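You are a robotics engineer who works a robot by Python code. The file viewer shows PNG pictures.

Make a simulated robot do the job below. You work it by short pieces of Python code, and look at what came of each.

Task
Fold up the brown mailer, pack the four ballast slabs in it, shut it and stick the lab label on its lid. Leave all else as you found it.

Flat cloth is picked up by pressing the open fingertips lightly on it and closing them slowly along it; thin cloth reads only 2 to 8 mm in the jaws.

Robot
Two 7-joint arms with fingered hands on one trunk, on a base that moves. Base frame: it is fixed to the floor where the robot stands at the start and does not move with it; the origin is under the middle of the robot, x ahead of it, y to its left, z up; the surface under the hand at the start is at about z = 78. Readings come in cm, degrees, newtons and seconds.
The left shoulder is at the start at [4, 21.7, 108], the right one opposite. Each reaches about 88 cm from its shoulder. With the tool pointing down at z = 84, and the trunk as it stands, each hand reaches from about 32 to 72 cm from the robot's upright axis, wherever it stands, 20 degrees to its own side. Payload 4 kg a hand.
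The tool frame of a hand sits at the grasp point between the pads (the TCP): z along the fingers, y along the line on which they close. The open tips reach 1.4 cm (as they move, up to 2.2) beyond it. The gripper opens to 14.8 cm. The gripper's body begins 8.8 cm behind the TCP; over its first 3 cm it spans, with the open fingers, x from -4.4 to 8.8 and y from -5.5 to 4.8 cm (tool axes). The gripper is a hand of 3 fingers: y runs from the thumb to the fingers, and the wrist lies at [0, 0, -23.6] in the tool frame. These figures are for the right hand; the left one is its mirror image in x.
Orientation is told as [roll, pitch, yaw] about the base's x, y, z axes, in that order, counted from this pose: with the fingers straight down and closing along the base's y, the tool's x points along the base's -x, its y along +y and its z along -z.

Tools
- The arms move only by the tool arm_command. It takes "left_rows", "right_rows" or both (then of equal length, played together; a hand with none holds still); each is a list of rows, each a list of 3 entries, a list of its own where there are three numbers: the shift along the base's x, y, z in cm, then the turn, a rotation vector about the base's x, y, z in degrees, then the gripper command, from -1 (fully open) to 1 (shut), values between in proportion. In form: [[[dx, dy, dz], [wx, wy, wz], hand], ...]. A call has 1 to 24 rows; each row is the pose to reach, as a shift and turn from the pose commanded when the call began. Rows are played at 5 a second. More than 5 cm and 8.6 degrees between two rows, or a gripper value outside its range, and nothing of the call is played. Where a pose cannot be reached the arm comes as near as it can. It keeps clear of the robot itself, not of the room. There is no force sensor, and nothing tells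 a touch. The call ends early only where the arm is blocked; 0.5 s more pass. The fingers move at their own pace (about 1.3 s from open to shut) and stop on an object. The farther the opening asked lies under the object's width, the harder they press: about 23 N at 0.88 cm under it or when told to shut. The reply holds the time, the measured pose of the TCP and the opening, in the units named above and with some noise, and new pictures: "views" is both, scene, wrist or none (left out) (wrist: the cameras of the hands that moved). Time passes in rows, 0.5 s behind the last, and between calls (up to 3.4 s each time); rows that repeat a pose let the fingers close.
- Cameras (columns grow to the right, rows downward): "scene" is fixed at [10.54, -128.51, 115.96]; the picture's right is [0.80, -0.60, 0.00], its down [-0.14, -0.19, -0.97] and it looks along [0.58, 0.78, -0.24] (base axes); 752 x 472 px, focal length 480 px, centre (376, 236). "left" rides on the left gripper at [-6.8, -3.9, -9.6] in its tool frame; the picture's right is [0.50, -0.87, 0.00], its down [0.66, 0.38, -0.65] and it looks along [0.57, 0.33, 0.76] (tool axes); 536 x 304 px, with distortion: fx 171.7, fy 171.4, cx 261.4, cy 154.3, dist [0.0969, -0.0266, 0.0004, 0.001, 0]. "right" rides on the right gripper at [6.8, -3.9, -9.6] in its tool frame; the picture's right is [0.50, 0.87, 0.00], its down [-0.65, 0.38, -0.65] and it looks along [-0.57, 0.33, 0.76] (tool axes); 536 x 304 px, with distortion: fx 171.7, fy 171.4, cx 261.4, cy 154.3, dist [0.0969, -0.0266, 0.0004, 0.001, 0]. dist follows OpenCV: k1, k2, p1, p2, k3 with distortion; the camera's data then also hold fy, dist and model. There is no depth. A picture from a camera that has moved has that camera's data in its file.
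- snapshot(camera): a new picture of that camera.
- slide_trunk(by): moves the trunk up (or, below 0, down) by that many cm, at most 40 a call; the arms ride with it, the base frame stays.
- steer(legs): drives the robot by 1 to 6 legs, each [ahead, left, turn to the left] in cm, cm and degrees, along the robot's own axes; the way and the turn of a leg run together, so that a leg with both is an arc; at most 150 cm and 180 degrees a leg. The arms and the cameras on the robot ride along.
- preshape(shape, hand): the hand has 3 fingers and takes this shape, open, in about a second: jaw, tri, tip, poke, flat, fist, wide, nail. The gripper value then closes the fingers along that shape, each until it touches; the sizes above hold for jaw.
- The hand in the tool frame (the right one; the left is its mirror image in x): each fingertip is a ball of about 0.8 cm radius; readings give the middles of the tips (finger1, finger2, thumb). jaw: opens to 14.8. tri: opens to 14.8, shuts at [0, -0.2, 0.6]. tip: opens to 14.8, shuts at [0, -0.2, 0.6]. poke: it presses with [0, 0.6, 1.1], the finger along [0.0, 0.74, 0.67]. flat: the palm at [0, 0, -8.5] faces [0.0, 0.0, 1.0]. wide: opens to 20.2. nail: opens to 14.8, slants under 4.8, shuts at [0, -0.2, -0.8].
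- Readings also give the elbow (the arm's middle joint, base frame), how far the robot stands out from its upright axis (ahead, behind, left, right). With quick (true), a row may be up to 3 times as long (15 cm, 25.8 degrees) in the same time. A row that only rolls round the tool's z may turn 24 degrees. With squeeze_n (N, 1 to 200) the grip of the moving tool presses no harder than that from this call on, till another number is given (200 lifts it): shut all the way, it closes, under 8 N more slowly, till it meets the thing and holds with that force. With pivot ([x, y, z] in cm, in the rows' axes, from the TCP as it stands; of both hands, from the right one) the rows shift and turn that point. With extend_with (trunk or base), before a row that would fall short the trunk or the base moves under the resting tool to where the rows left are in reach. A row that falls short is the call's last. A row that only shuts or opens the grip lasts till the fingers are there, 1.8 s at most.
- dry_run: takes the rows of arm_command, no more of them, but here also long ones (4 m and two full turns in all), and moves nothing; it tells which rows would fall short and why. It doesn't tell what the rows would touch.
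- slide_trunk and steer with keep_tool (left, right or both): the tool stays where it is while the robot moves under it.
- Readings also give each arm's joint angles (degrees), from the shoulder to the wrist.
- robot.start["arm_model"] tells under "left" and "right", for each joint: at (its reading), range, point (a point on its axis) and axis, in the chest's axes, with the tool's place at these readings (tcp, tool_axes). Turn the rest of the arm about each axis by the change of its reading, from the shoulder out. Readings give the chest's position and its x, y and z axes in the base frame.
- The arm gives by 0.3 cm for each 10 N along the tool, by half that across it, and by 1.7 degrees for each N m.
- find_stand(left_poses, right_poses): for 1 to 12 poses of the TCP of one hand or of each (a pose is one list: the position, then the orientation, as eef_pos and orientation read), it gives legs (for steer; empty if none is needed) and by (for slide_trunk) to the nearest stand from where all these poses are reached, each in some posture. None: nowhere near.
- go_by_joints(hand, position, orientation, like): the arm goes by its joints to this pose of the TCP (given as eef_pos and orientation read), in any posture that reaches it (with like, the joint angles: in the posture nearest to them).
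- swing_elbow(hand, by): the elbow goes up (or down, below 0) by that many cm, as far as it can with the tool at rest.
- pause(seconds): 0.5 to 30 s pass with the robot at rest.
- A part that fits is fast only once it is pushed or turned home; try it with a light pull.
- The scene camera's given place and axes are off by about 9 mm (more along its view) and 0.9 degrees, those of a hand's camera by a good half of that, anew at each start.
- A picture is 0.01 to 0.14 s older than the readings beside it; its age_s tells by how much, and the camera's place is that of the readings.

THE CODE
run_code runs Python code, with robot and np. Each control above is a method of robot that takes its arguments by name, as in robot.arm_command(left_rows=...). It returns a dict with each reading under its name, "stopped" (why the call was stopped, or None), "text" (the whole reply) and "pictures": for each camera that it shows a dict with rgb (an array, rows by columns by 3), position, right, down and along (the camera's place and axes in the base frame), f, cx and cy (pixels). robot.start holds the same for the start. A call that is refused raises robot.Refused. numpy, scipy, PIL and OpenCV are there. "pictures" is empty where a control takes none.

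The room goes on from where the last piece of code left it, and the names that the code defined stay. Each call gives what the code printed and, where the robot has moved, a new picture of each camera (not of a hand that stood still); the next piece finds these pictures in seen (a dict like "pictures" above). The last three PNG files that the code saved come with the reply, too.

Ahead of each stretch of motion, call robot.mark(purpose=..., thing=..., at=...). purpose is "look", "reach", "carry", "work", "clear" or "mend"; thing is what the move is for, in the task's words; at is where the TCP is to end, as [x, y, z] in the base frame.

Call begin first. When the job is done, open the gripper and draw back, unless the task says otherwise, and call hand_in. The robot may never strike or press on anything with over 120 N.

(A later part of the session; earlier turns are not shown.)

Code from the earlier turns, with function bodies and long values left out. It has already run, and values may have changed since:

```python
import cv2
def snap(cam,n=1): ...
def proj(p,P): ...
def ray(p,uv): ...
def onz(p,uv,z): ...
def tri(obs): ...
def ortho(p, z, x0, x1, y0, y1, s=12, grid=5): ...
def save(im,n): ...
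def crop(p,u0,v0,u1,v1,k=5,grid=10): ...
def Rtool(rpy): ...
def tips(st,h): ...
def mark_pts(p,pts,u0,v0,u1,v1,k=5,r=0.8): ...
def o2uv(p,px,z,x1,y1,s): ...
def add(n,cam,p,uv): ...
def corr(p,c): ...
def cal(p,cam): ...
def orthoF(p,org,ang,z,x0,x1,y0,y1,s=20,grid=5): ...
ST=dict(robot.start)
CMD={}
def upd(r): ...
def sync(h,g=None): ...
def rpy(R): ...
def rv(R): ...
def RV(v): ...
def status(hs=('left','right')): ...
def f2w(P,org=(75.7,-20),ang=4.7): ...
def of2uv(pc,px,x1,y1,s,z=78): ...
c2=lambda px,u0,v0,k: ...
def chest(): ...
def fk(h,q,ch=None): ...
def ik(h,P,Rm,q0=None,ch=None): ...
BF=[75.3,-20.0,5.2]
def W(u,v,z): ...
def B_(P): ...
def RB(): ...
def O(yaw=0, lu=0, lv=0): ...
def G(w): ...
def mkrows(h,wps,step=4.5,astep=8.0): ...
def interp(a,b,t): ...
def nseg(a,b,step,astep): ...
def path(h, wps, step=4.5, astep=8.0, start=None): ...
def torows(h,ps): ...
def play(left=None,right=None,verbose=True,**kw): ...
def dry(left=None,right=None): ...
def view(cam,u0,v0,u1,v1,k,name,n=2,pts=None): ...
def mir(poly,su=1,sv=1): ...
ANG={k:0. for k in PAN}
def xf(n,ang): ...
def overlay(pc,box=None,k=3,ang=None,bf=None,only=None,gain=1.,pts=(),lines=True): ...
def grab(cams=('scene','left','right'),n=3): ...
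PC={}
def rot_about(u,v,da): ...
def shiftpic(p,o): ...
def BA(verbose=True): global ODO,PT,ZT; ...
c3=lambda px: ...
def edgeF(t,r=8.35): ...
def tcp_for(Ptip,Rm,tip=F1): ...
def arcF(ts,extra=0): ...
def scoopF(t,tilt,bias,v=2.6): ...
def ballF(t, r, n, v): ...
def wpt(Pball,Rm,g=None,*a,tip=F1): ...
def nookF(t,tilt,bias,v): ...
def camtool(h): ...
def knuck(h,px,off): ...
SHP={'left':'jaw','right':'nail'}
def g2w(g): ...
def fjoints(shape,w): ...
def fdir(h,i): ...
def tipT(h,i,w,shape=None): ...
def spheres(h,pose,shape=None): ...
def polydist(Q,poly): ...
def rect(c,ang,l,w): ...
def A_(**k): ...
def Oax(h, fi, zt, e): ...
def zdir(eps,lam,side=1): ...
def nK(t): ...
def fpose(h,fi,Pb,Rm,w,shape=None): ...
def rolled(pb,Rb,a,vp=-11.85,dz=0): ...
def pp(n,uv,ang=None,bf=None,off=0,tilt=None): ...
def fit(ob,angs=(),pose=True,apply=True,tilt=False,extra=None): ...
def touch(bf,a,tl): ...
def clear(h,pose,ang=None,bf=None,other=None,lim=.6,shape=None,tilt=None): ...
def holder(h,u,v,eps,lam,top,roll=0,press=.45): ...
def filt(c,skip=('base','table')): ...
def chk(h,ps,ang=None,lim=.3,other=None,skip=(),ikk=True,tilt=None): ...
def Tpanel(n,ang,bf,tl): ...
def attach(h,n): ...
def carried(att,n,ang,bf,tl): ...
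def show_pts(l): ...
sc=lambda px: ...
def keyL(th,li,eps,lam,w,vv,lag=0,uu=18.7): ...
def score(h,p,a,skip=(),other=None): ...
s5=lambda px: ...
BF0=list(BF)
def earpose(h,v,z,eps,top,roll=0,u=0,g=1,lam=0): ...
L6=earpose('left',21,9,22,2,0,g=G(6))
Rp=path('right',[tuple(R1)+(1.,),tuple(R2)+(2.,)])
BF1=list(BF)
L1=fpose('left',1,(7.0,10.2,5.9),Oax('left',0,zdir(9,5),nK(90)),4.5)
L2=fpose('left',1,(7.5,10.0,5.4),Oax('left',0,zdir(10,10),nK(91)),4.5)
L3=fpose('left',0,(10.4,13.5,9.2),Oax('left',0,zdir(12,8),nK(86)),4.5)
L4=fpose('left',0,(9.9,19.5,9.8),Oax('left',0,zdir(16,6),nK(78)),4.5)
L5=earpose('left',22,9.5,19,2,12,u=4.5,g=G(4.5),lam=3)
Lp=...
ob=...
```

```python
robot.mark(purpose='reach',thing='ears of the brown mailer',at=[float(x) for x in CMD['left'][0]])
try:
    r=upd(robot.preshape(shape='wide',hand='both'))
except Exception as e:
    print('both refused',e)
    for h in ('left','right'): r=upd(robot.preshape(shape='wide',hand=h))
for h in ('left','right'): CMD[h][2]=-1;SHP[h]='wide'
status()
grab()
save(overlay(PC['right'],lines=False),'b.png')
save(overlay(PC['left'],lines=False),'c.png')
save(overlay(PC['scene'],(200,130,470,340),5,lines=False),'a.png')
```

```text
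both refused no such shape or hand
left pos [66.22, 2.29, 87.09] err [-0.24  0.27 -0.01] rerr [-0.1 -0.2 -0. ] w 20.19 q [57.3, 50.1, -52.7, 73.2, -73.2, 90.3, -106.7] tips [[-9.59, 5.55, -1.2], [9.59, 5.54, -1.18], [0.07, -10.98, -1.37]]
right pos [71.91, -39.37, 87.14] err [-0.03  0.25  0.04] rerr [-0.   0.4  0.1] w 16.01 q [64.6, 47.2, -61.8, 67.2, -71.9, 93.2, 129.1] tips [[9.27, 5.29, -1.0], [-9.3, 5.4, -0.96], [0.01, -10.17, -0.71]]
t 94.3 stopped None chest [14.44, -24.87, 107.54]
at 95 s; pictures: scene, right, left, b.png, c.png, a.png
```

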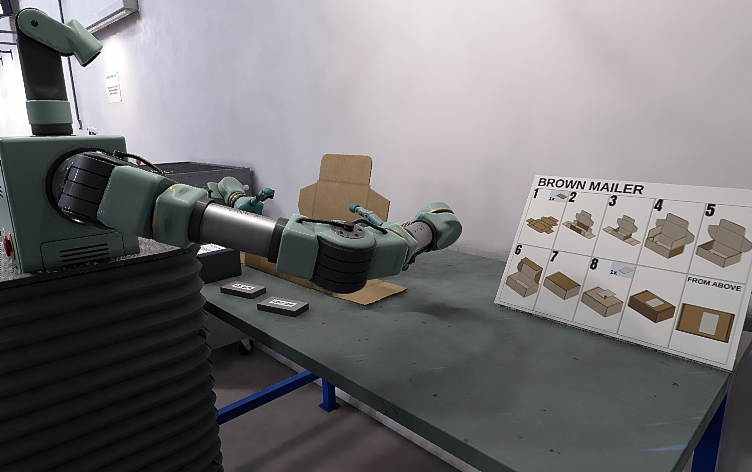

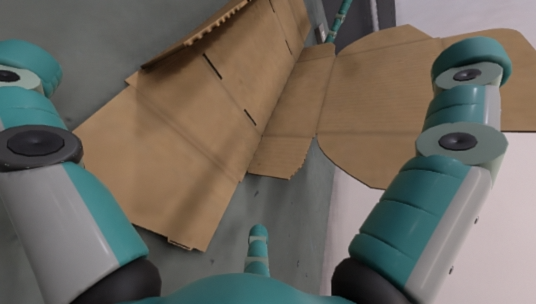

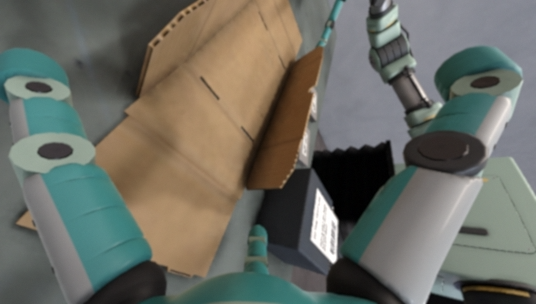

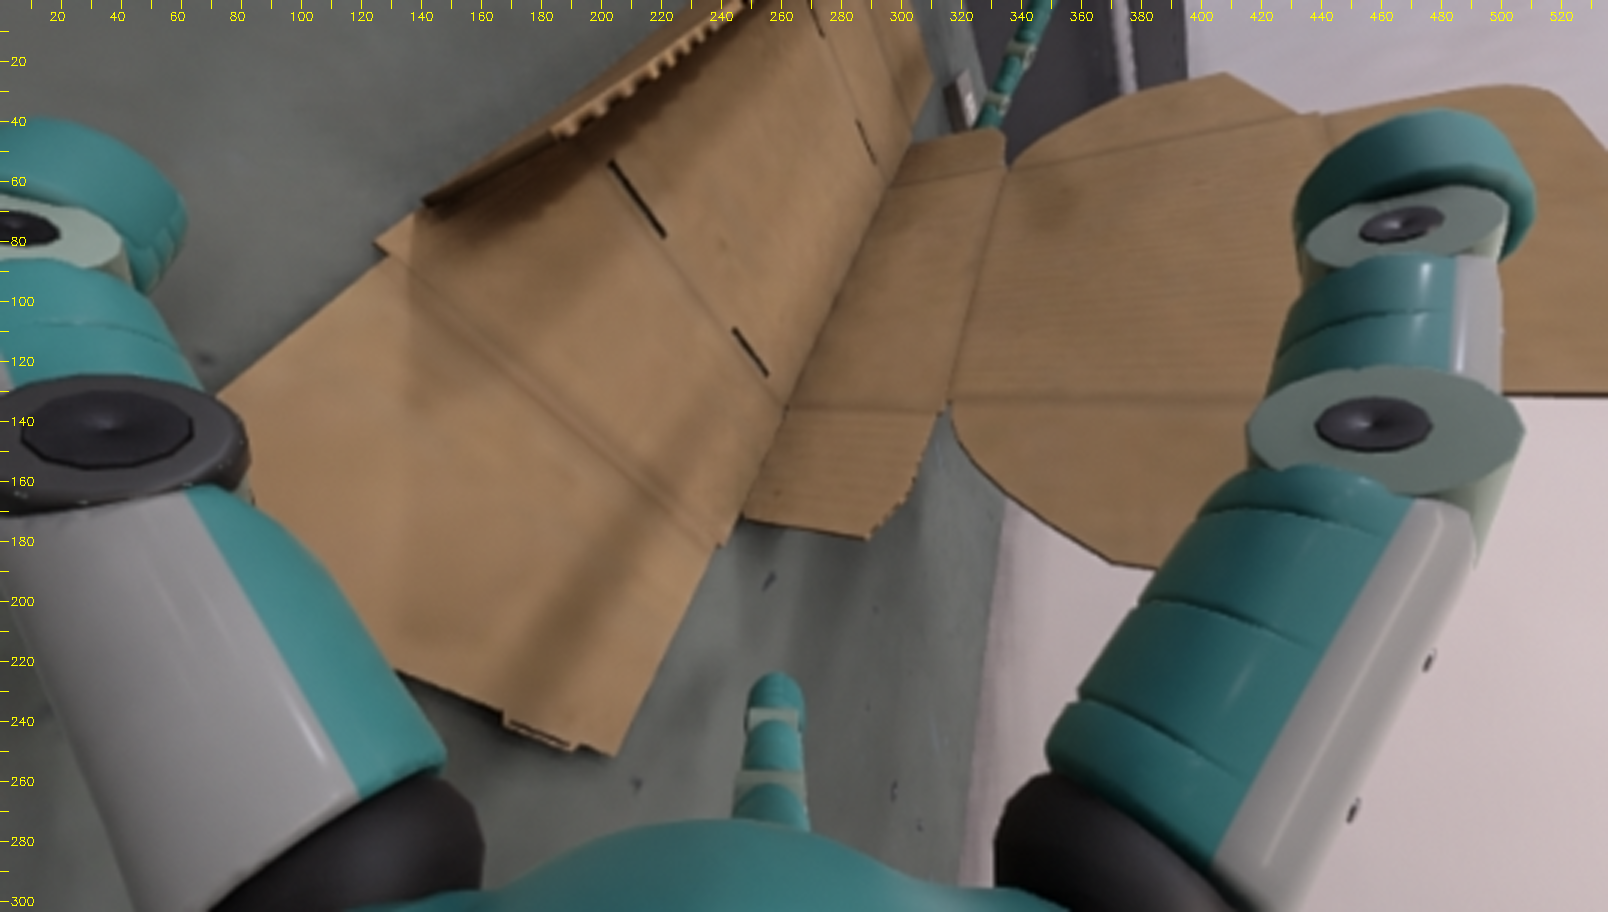

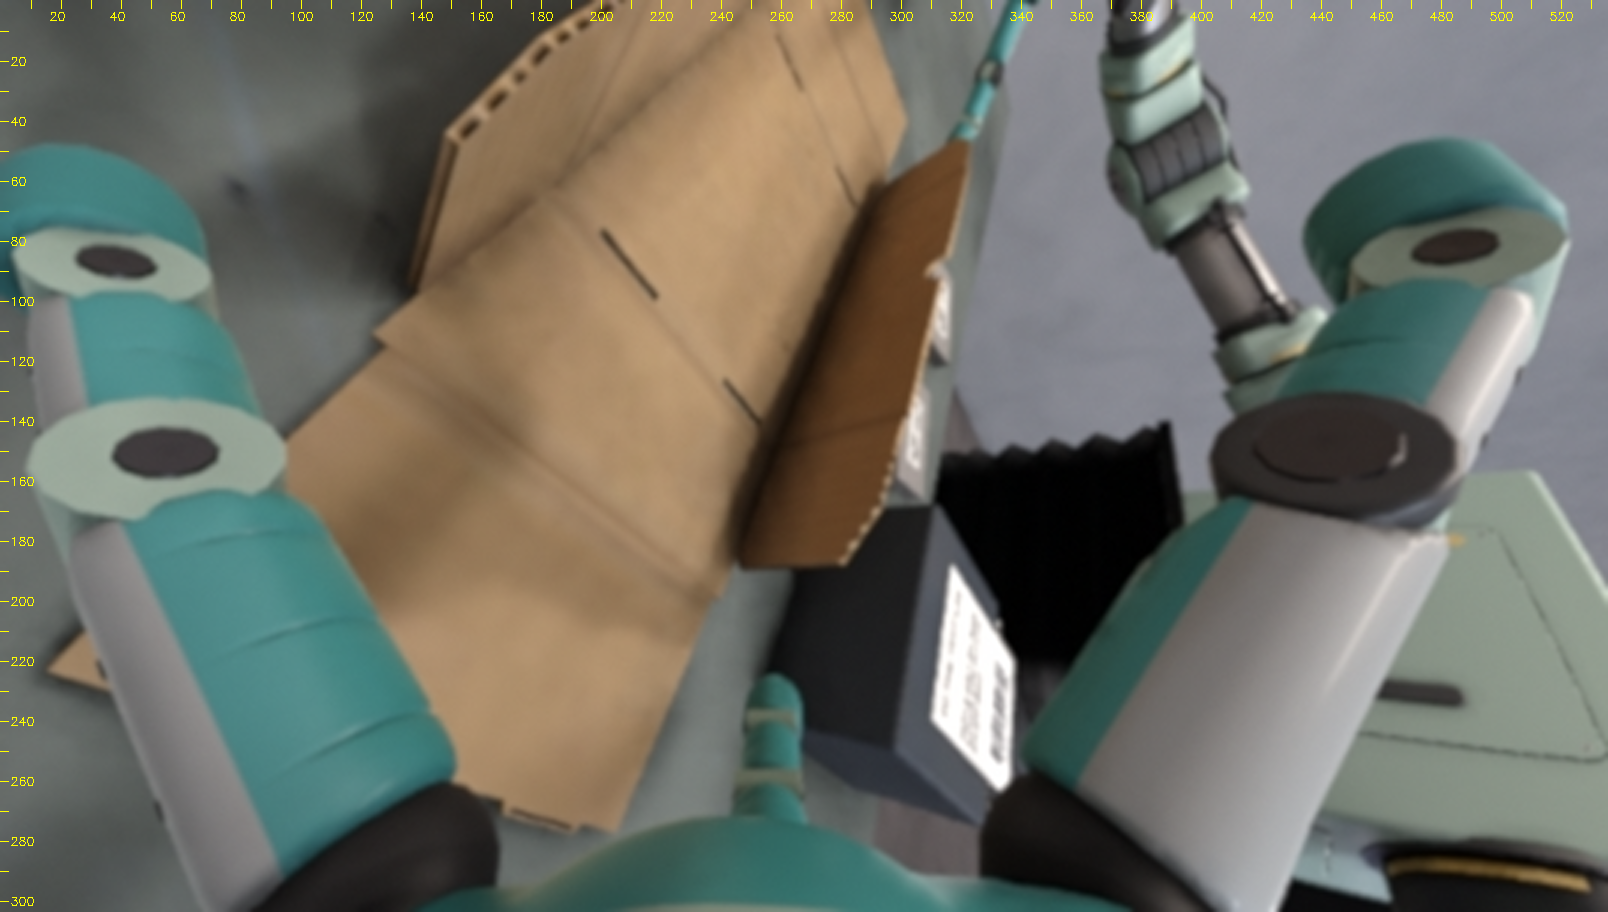

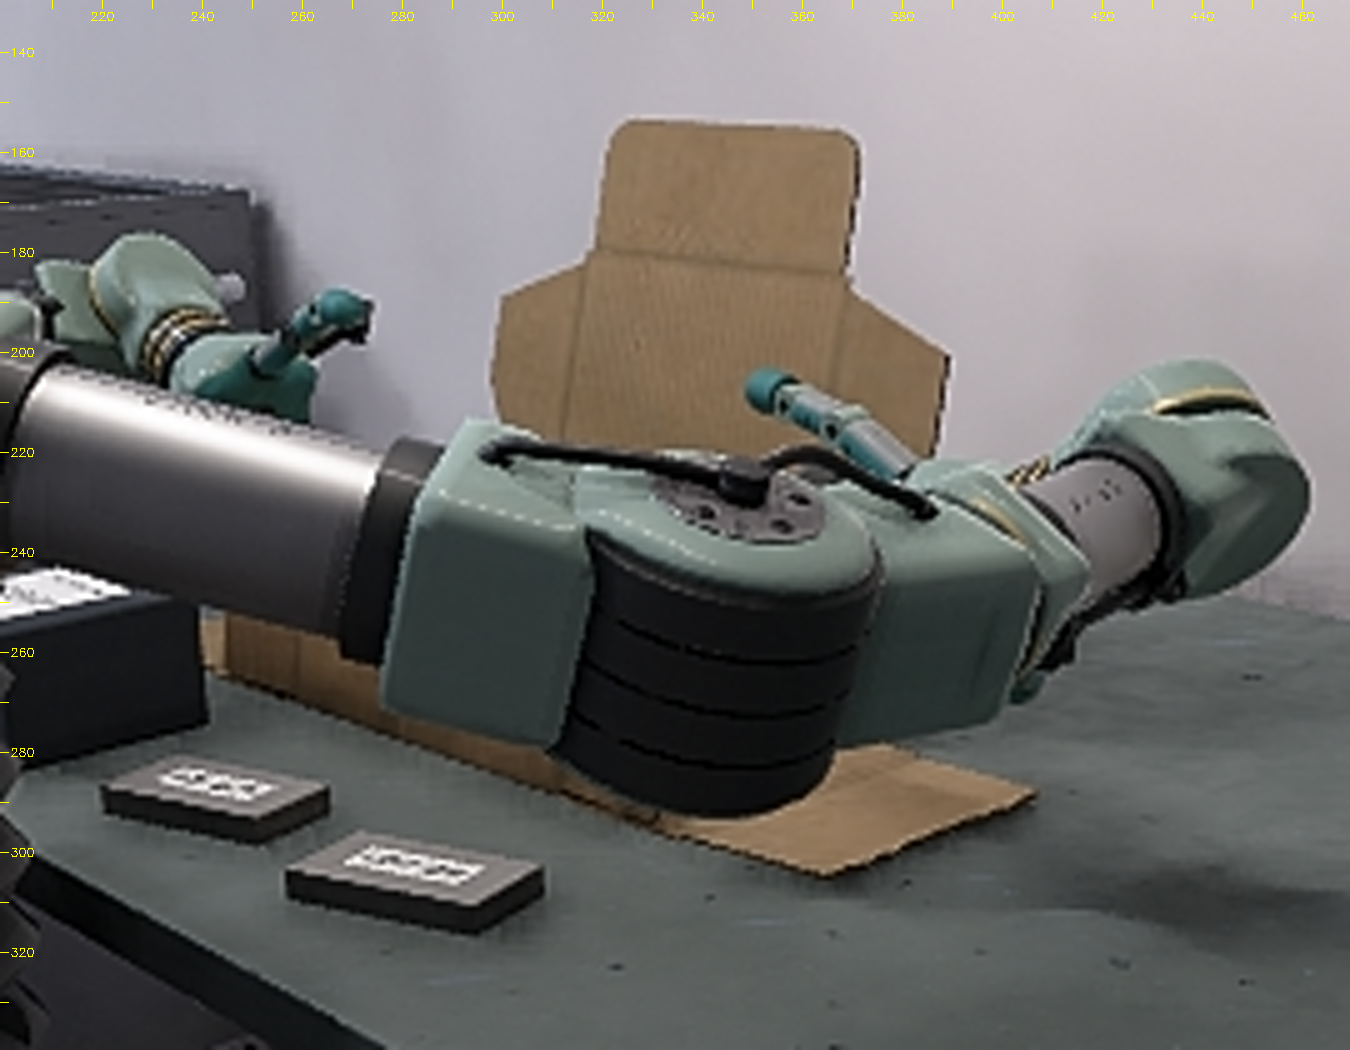

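```python
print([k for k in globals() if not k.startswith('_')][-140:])
def rayc(pc,uv):
    if 'dist' in pc and pc['dist'] is not None:
        K=np.array([[pc['f'],0,pc['cx']],[0,pc.get('fy',pc['f']),pc['cy']],[0,0,1.]])
        x,y=cv2.undistortPoints(np.array([[uv]],float),K,np.array(pc['dist'],float))[0,0]
    else: x,y=(uv[0]-pc['cx'])/pc['f'],(uv[1]-pc['cy'])/pc['f']
    d=np.array(pc['along'])+x*np.array(pc['right'])+y*np.array(pc['down']);return np.array(pc['position']),d/np.linalg.norm(d)
Rt=Rtool(ST['left_orientation']);Pt=np.array(ST['left_eef_pos'])
for fi,pxs in ((0,[(165,452),(117,260)]),(2,[(1330,440),(1455,245)])):
    e=fdir('left',fi);n=np.cross(e,[0,0,1.])
    for px in pxs:
        o,d=rayc(PC['left'],c3(px));o=Rt.T@(o-Pt);d=Rt.T@d;n_=n*np.sign(n@o)
        for off in (.7,.9):
            t=(off-o@n_)/(d@n_);X=o+t*d;print(fi,off,np.round([X@e,X[2]],2),end='   ')
        print()
```

```text
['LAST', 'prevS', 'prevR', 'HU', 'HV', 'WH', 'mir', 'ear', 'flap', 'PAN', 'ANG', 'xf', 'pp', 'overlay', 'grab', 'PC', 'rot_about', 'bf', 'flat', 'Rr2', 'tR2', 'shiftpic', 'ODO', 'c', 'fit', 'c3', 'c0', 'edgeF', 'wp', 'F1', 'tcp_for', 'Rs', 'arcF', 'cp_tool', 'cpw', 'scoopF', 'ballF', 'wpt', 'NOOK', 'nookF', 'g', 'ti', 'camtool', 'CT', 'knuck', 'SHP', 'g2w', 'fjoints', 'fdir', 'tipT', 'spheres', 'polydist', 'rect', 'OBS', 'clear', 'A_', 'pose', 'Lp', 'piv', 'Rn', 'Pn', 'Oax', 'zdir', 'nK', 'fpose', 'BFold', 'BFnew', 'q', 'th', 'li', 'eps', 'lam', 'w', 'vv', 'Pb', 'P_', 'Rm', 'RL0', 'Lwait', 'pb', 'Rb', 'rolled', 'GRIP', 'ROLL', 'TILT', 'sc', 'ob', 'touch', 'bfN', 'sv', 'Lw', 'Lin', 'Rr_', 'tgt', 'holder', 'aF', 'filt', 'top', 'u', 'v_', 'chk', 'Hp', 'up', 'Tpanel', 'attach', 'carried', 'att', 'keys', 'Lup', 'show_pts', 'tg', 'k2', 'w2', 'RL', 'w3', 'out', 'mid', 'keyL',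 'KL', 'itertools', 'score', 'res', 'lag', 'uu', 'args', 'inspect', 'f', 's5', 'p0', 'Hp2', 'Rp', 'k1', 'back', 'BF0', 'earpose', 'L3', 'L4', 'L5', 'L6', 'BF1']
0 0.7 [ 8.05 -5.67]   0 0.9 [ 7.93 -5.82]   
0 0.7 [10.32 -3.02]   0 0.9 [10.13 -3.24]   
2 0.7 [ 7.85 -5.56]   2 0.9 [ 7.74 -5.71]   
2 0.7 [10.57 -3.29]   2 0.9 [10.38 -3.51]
at 95 s; pictures: none, as the robot has not moved
```

```python
WMAX=20.2
def G(w): return float(np.clip(1-2*w/WMAX,-1,1))
def g2w(g): return (1-g)*WMAX/2
_fj=fjoints
def fjoints(shape,w):
    if shape!='wide' or w<=14.8: return _fj('jaw' if shape=='wide' else shape,w)
    t=(w-14.8)/5.4;return _fj('jaw',14.8)*(1-t)+t*np.array([[3.4,-9.3],[7.9,-5.7],[10.3,-3.25],[11.05,-1.25]])
WS=np.linspace(0,20.2,203);RT=np.array([fjoints('wide',w)[3,0] for w in WS])
def two(h,A,B,eps,top):
    side=1 if h=='left' else -1
    A,B=np.array(A,float),np.array(B,float);s=np.linalg.norm(B-A);x=(B-A)/s;w=float(np.interp(s/np.sqrt(3),RT,WS))
    zt=zdir(eps,0,side);zt=zt-x*(x@zt);zt/=np.linalg.norm(zt);e=np.cross(zt,x);e*=np.sign(e[2]);J=fjoints('wide',w)
    return [W(*((A+B)/2+e*J[3,0]/2-zt*J[3,1])),Oax(h,top,zt,e),G(w)]
def earkey(h,e,rF,rK,F,K,hF,hK,eps,off=.93):
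    S='L' if h=='left' else 'R';s=1 if h=='left' else -1
    a=A_(F=F,K=K,eFL=e,eFR=e,eKL=e,eKR=e)
    A=B_(pp('eF'+S,(-7.75-hF,s*(11.55+rF)),a,off=-off)[0]);B=B_(pp('eK'+S,(7.75+hK,s*(11.55+rK)),a,off=-off)[0])
    return two(h,A,B,eps,2 if h=='left' else 0),a,A,B
EK=[(0,6.5,6.5,98.5,72.5,3.6,3.0,14),(15,6.5,6.5,97,72.5,3.4,3.6,14),(30,6.2,6.2,95,72.5,3.3,4.4,13),(45,5.7,5.7,93,72.5,3.2,4.6,12),(60,5.2,5.2,91.5,73,3.2,4.7,11),(75,4.95,4.95,90.5,81,3.2,4.7,10),(90,4.75,4.75,90.5,89,3.2,4.7,10),(105,4.7,4.7,90.5,91,3.2,4.7,10),(120,4.75,4.75,90.5,91,3.2,4.7,10),(137,4.85,4.85,90.5,91,3.2,4.7,10)]
for h in ('left','right'):
    q=None
    for k in EK:
        p,a,A,B=earkey(h,*k);q,er=ik(h,p[0],p[1],q)
        print(h,k[0],np.round(A,1),np.round(B,1),'tcp',np.round(B_(p[0]),1),'w',round(g2w(p[2]),1),q[[3,6]],er,{k:v for k,v in clear(h,p,a,lim=.35).items()})
```

```text
left 0 [-8.1 18.1  3.8] [ 9.5 18.   2.7] tcp [ 1.  16.1  8. ] w 18.6 [  72.4 -103.8] 0.0 {'f2mid/eFL': 0.1, 'f2dist/eFL': -0.3, 'f2tip/eFL': 0.0, 'f1mid/eKL': 0.0, 'f1dist/eKL': -0.4, 'f1tip/eKL': 0.0}
left 15 [-6.6 18.1  3.4] [ 8.1 18.1  3.8] tcp [ 0.7 17.5  7.8] w 15.3 [  73.5 -109. ] 0.0 {'f2dist/eFL': 0.2, 'f2tip/eFL': 0.0, 'f1dist/eKL': 0.0, 'f1tip/eKL': 0.0}
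left 30 [-5.2 17.4  3.2] [ 6.9 17.4  5. ] tcp [ 0.3 17.2  7.6] w 12.5 [  75.9 -114.4] 0.0 {'f2tip/eFL': 0.0, 'f1tip/eKL': 0.0}
left 45 [-4.2 16.2  3.1] [ 5.9 16.2  5.5] tcp [ 0.1 16.2  7.3] w 10.4 [  77.4 -118.1] 0.0 {'f2tip/eFL': 0.0, 'f1tip/eKL': 0.0}
left 60 [-3.6 15.   3.2] [ 5.3 15.   5.8] tcp [ 0.1 15.1  7.1] w 9.1 [  78.3 -120.4] 0.0 {'f2tip/eFL': 0.0, 'f1tip/eKL': 0.0}
left 75 [-3.2 13.7  3.3] [ 4.  13.7  5.5] tcp [-0.2 14.   6.5] w 7.1 [  78.7 -121.4] 0.0 {'f2tip/eFL': 0.0, 'f1tip/eKL': 0.0}
left 90 [-3.  12.5  3.3] [ 3.1 12.5  4.9] tcp [-0.4 12.8  5.9] w 5.6 [  79.3 -118.8] 0.0 {'f2tip/eFL': 0.0, 'f1tip/eKL': 0.0}
left 105 [-2.9 11.2  3.3] [ 2.9 11.2  4.7] tcp [-0.5 11.5  5.8] w 5.3 [  79.9 -116.5] 0.0 {'f2tip/eFL': 0.0, 'f1tip/eKL': 0.0}
left 120 [-3.1 10.   3.3] [ 3.1 10.   4.7] tcp [-0.5 10.3  5.9] w 5.8 [  80.8 -113.9] 0.0 {'f2tip/eFL': 0.0, 'f1tip/eKL': 0.0}
left 137 [-3.7  8.6  3.3] [3.7 8.6 4.7] tcp [-0.5  8.9  6.2] w 7.1 [  81.6 -109.9] 0.0 {'f2dist/eFL': 0.3, 'f2tip/eFL': 0.0, 'f1dist/eKL': 0.3, 'f1tip/eKL': 0.0, 'cam/flL': 0.0}
right 0 [ -8.1 -18.1   3.8] [  9.5 -18.    2.7] tcp [  1.  -16.1   8. ] w 18.6 [ 58.8 125.6] 0.0 {'thmid/eFR': 0.1, 'thdist/eFR': -0.3, 'thtip/eFR': 0.0, 'f2mid/eKR': 0.0, 'f2dist/eKR': -0.4, 'f2tip/eKR': 0.0}
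right 15 [ -6.6 -18.1   3.4] [  8.1 -18.1   3.8] tcp [  0.7 -17.5   7.8] w 15.3 [ 60.  120.6] 0.0 {'thdist/eFR': 0.2, 'thtip/eFR': 0.0, 'f2dist/eKR': 0.0, 'f2tip/eKR': 0.0}
right 30 [ -5.2 -17.4   3.2] [  6.9 -17.4   5. ] tcp [  0.3 -17.2   7.6] w 12.5 [ 63.  115.7] 0.0 {'thtip/eFR': 0.0, 'f2tip/eKR': 0.0}
right 45 [ -4.2 -16.2   3.1] [  5.9 -16.2   5.5] tcp [  0.1 -16.2   7.3] w 10.4 [ 65.  112.4] 0.0 {'thtip/eFR': 0.0, 'f2tip/eKR': 0.0}
right 60 [ -3.6 -15.    3.2] [  5.3 -15.    5.8] tcp [  0.1 -15.1   7.1] w 9.1 [ 66.3 110.4] 0.0 {'thtip/eFR': 0.0, 'f2tip/eKR': 0.0}
right 75 [ -3.2 -13.7   3.3] [  4.  -13.7   5.5] tcp [ -0.2 -14.    6.5] w 7.1 [ 67.  109.6] 0.0 {'thtip/eFR': 0.0, 'f2tip/eKR': 0.0}
right 90 [ -3.  -12.5   3.3] [  3.1 -12.5   4.9] tcp [ -0.4 -12.8   5.9] w 5.6 [ 67.9 112.3] 0.0 {'thtip/eFR': 0.0, 'f2tip/eKR': 0.0}
right 105 [ -2.9 -11.2   3.3] [  2.9 -11.2   4.7] tcp [ -0.5 -11.5   5.8] w 5.3 [ 69.  114.7] 0.0 {'thtip/eFR': 0.0, 'f2tip/eKR': 0.0}
right 120 [ -3.1 -10.    3.3] [  3.1 -10.    4.7] tcp [ -0.5 -10.3   5.9] w 5.8 [ 70.2 117.3] 0.0 {'thtip/eFR': 0.0, 'f2tip/eKR': 0.0}
right 137 [-3.7 -8.6  3.3] [ 3.7 -8.6  4.7] tcp [-0.5 -8.9  6.2] w 7.1 [ 71.4 121.3] 0.0 {'thdist/eFR': 0.3, 'thtip/eFR': 0.0, 'f2dist/eKR': 0.3, 'f2tip/eKR': 0.0}
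at 95 s; pictures: none, as the robot has not moved
```

```python
EK[-2]=(120,4.75,4.75,90.5,91,3.1,4.8,10);EK[-1]=(137,4.85,4.85,90.5,91,3.0,4.9,9)
AP={}
for h in ('left','right'):
    s=1 if h=='left' else -1
    p,a,A,B=earkey(h,*EK[0]);m=(A+B)/2;x=(B-A)/np.linalg.norm(B-A)
    p1=two(h,m-x*9.57+[0,s*2.4,0],m+x*9.57+[0,s*2.4,0],15,2 if h=='left' else 0);p2=two(h,m-x*9.57,m+x*9.57,14,2 if h=='left' else 0)
    p1[2]=p2[2]=-1
    AP[h]=path(h,[tuple(p1)+(2.5,2),tuple(p2)+(1.,)])
    chk(h,AP[h],lim=.4)
robot.mark(purpose='reach',thing='ears of the brown mailer',at=[float(x) for x in AP['right'][-1][0]])
play(AP['left'],AP['right'])
grab()
for h in ('left','right'): print(h,[np.round(B_(t),2) for t in tips(ST,h)])
save(overlay(PC['right']),'b.png')
save(overlay(PC['left']),'c.png')
```

```text
4 {'f2mid/eFL': 0.3, 'f2dist/eFL': 0.3, 'f1mid/eKL': 0.1, 'f1dist/eKL': 0.2} 
last q [  52.1   45.   -49.7   73.2  -67.9   83.8 -102.6]
4 {'thmid/eFR': 0.3, 'thdist/eFR': 0.3, 'f2mid/eKR': 0.1, 'f2dist/eKR': 0.2} 
last q [ 61.   38.  -59.7  59.9 -66.7  93.1 127. ]
left pos [66.85, -2.15, 86.3] err [-0.15  0.15 -0.11] rerr [-0.3  0.1  0.2] w 20.19 q [51.0, 46.1, -49.0, 75.2, -67.3, 82.8, -102.0] tips [[-9.59, 5.55, -1.2], [9.59, 5.54, -1.18], [0.07, -10.98, -1.37]]
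right pos [71.91, -32.79, 86.49] err [-0.17  0.1   0.08] rerr [0.1 0.2 0. ] w 20.05 q [59.4, 38.6, -57.0, 63.0, -68.2, 92.2, 129.3] tips [[9.3, 5.3, -1.02], [-9.65, 5.61, -1.22], [-0.06, -10.88, -1.29]]
t 96.2 stopped None chest [14.46, -24.84, 107.61]
left [array([10.12, 18.19,  2.47]), array([-9.02, 18.11,  3.74]), array([ 1.56, 14.41, 19.17])]
right [array([  1.52, -13.8 ,  19.01]), array([ 10.2 , -17.89,   2.66]), array([ -8.83, -17.95,   4.  ])]
at 96 s; pictures: scene, right, left, b.png, c.png
```

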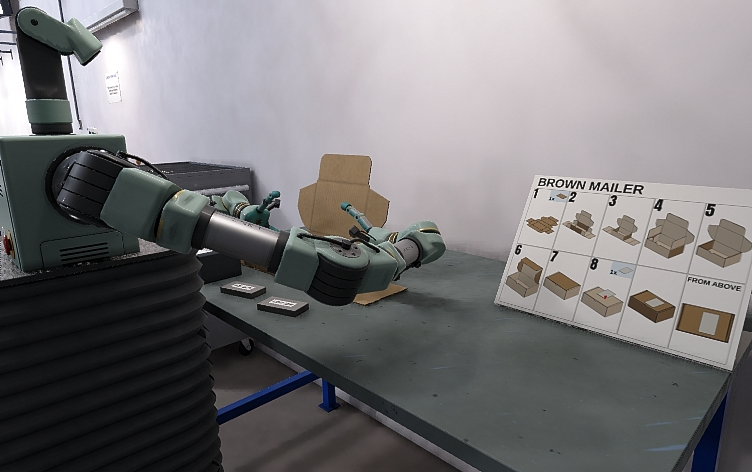

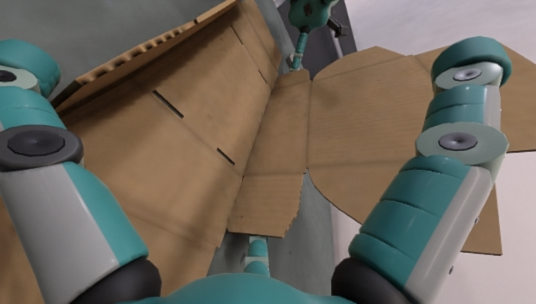

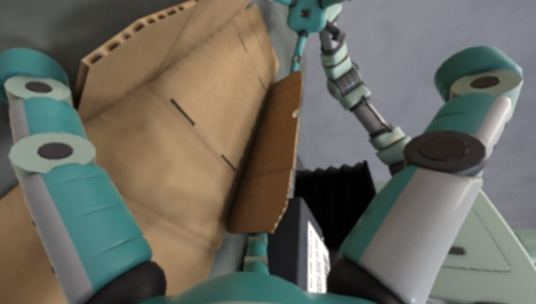

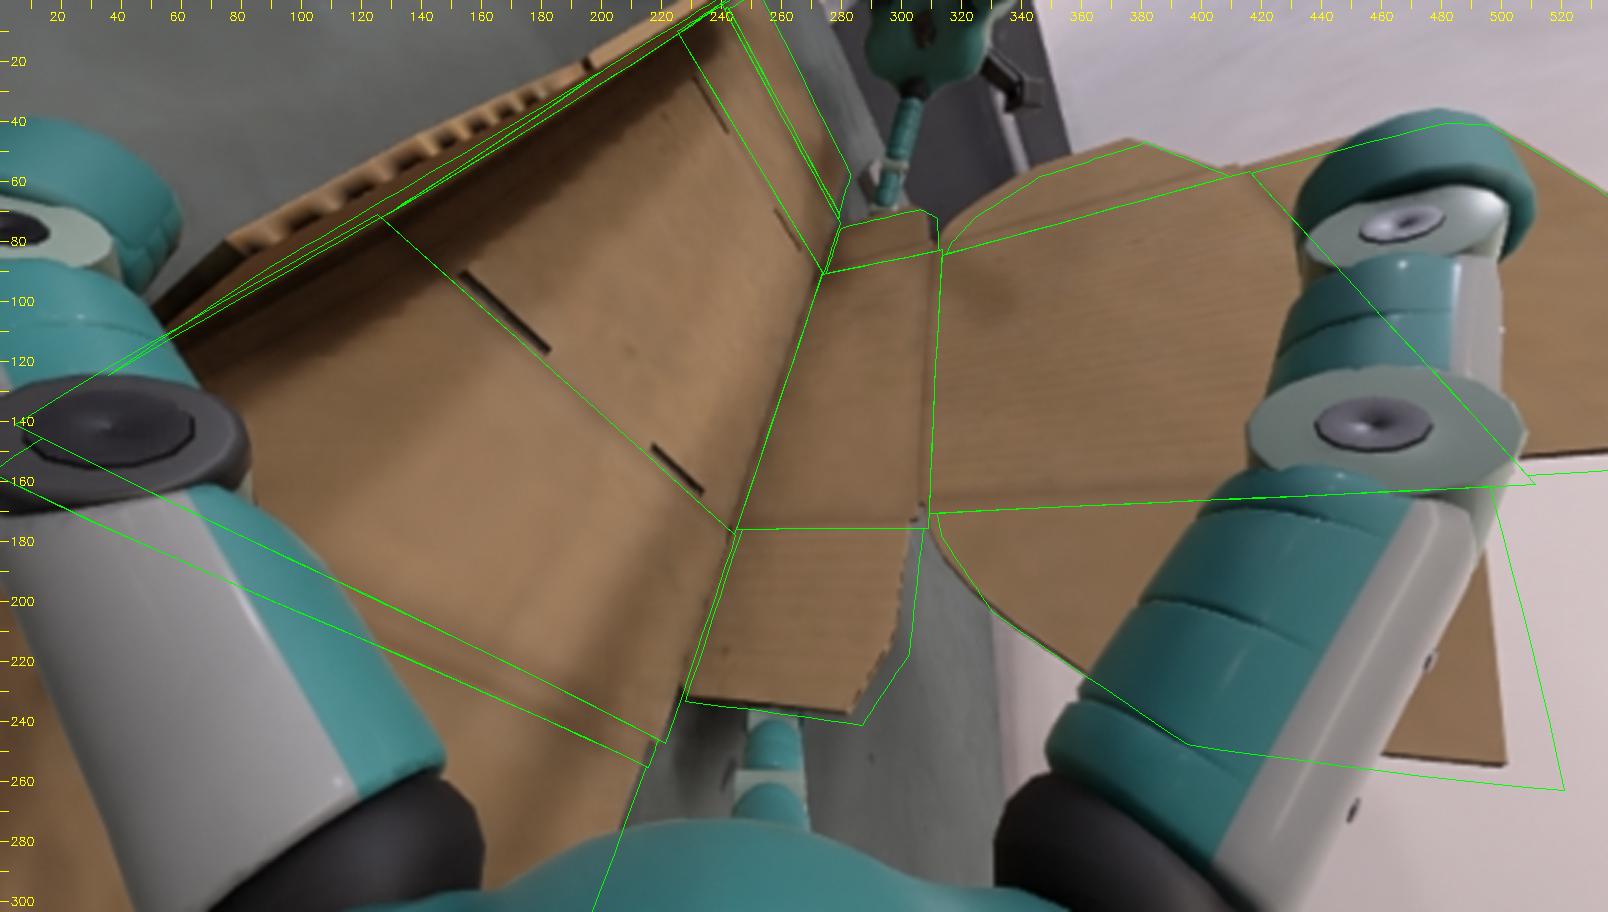

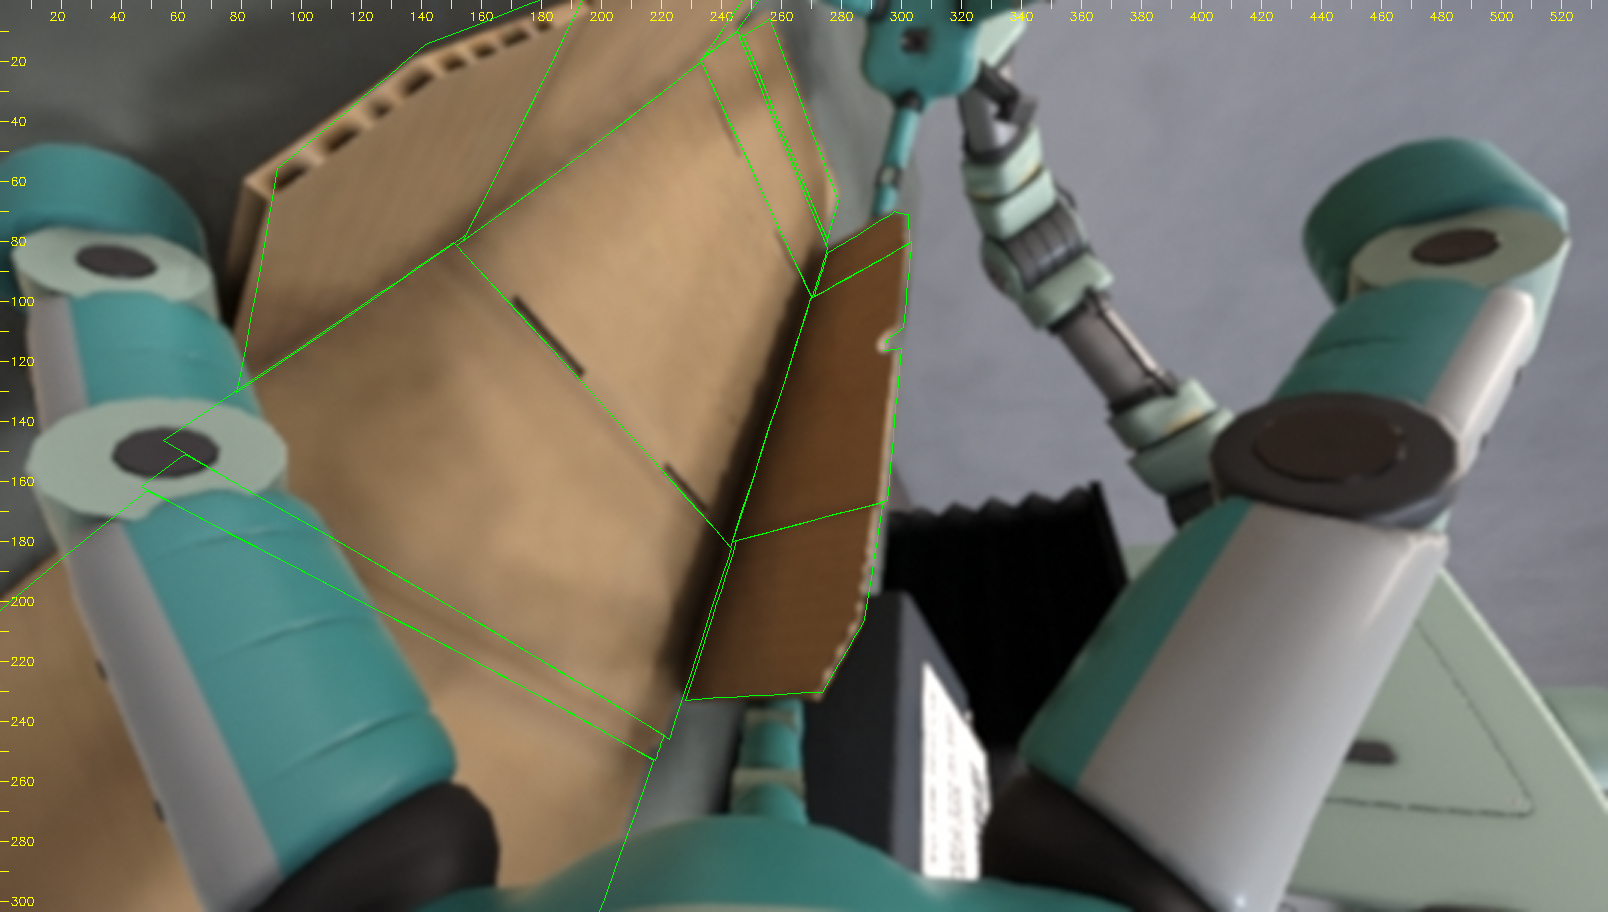

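```python
EKa=np.array(EK,float)
def earat(h,e): return earkey(h,e,*[np.interp(e,EKa[:,0],EKa[:,j]) for j in range(1,8)])
es=[0,5,11,17,24,31,39,47,55,62,69,76,83,90,96]
E1={h:path(h,[tuple(earat(h,e)[0]) for e in es]) for h in ('left','right')}
print(len(E1['left']),len(E1['right']))
robot.mark(purpose='work',thing='ears of the brown mailer',at=[float(x) for x in E1['right'][-1][0]])
play(E1['left'],E1['right'])
grab()
ANG.update(earat('left',96)[1])
for h in ('left','right'): print(h,g2w(CMD[h][2]),[np.round(B_(t),2) for t in tips(ST,h)],earat(h,96)[2:])
save(overlay(PC['right']),'b.png')
save(overlay(PC['left']),'c.png')
save(overlay(PC['scene'],(200,130,470,340),5),'a.png')
```

```text
15 15
left pos [65.86, -5.44, 83.76] err [-0.22  0.29 -0.17] rerr [-0.2 -0.1  0.1] w 5.29 q [41.7, 43.8, -43.5, 81.0, -65.6, 73.3, -118.2] tips [[-3.07, 1.71, 0.57], [3.02, 1.79, 0.62], [-0.04, -3.49, 0.55]]
right pos [69.92, -29.66, 84.16] err [-0.18  0.29  0.23] rerr [ 0.1 -0.   0. ] w 5.37 q [50.5, 37.9, -51.6, 70.9, -65.2, 81.2, 115.1] tips [[2.45, 1.45, 0.54], [-2.27, 1.37, 0.39], [0.01, -3.62, 0.52]]
t 99.8 stopped None chest [14.41, -24.83, 107.62]
left 5.43096001517196 [array([ 2.81, 12.32,  4.73]), array([-3.06, 12.27,  3.08]), array([-1.44, 11.47,  8.91])] (array([-2.92095787, 11.98048573,  3.27797944]), array([ 2.96513528, 11.98048573,  4.83673103]))
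right 5.430960015171968 [array([ -1.25, -10.96,   8.69]), array([  2.01, -11.79,   5.37]), array([ -3.14, -11.75,   3.45])] (array([ -2.92095787, -11.98048573,   3.27797944]), array([  2.96513528, -11.98048573,   4.83673103]))
at 100 s; pictures: scene, right, left, b.png, c.png, a.png
```

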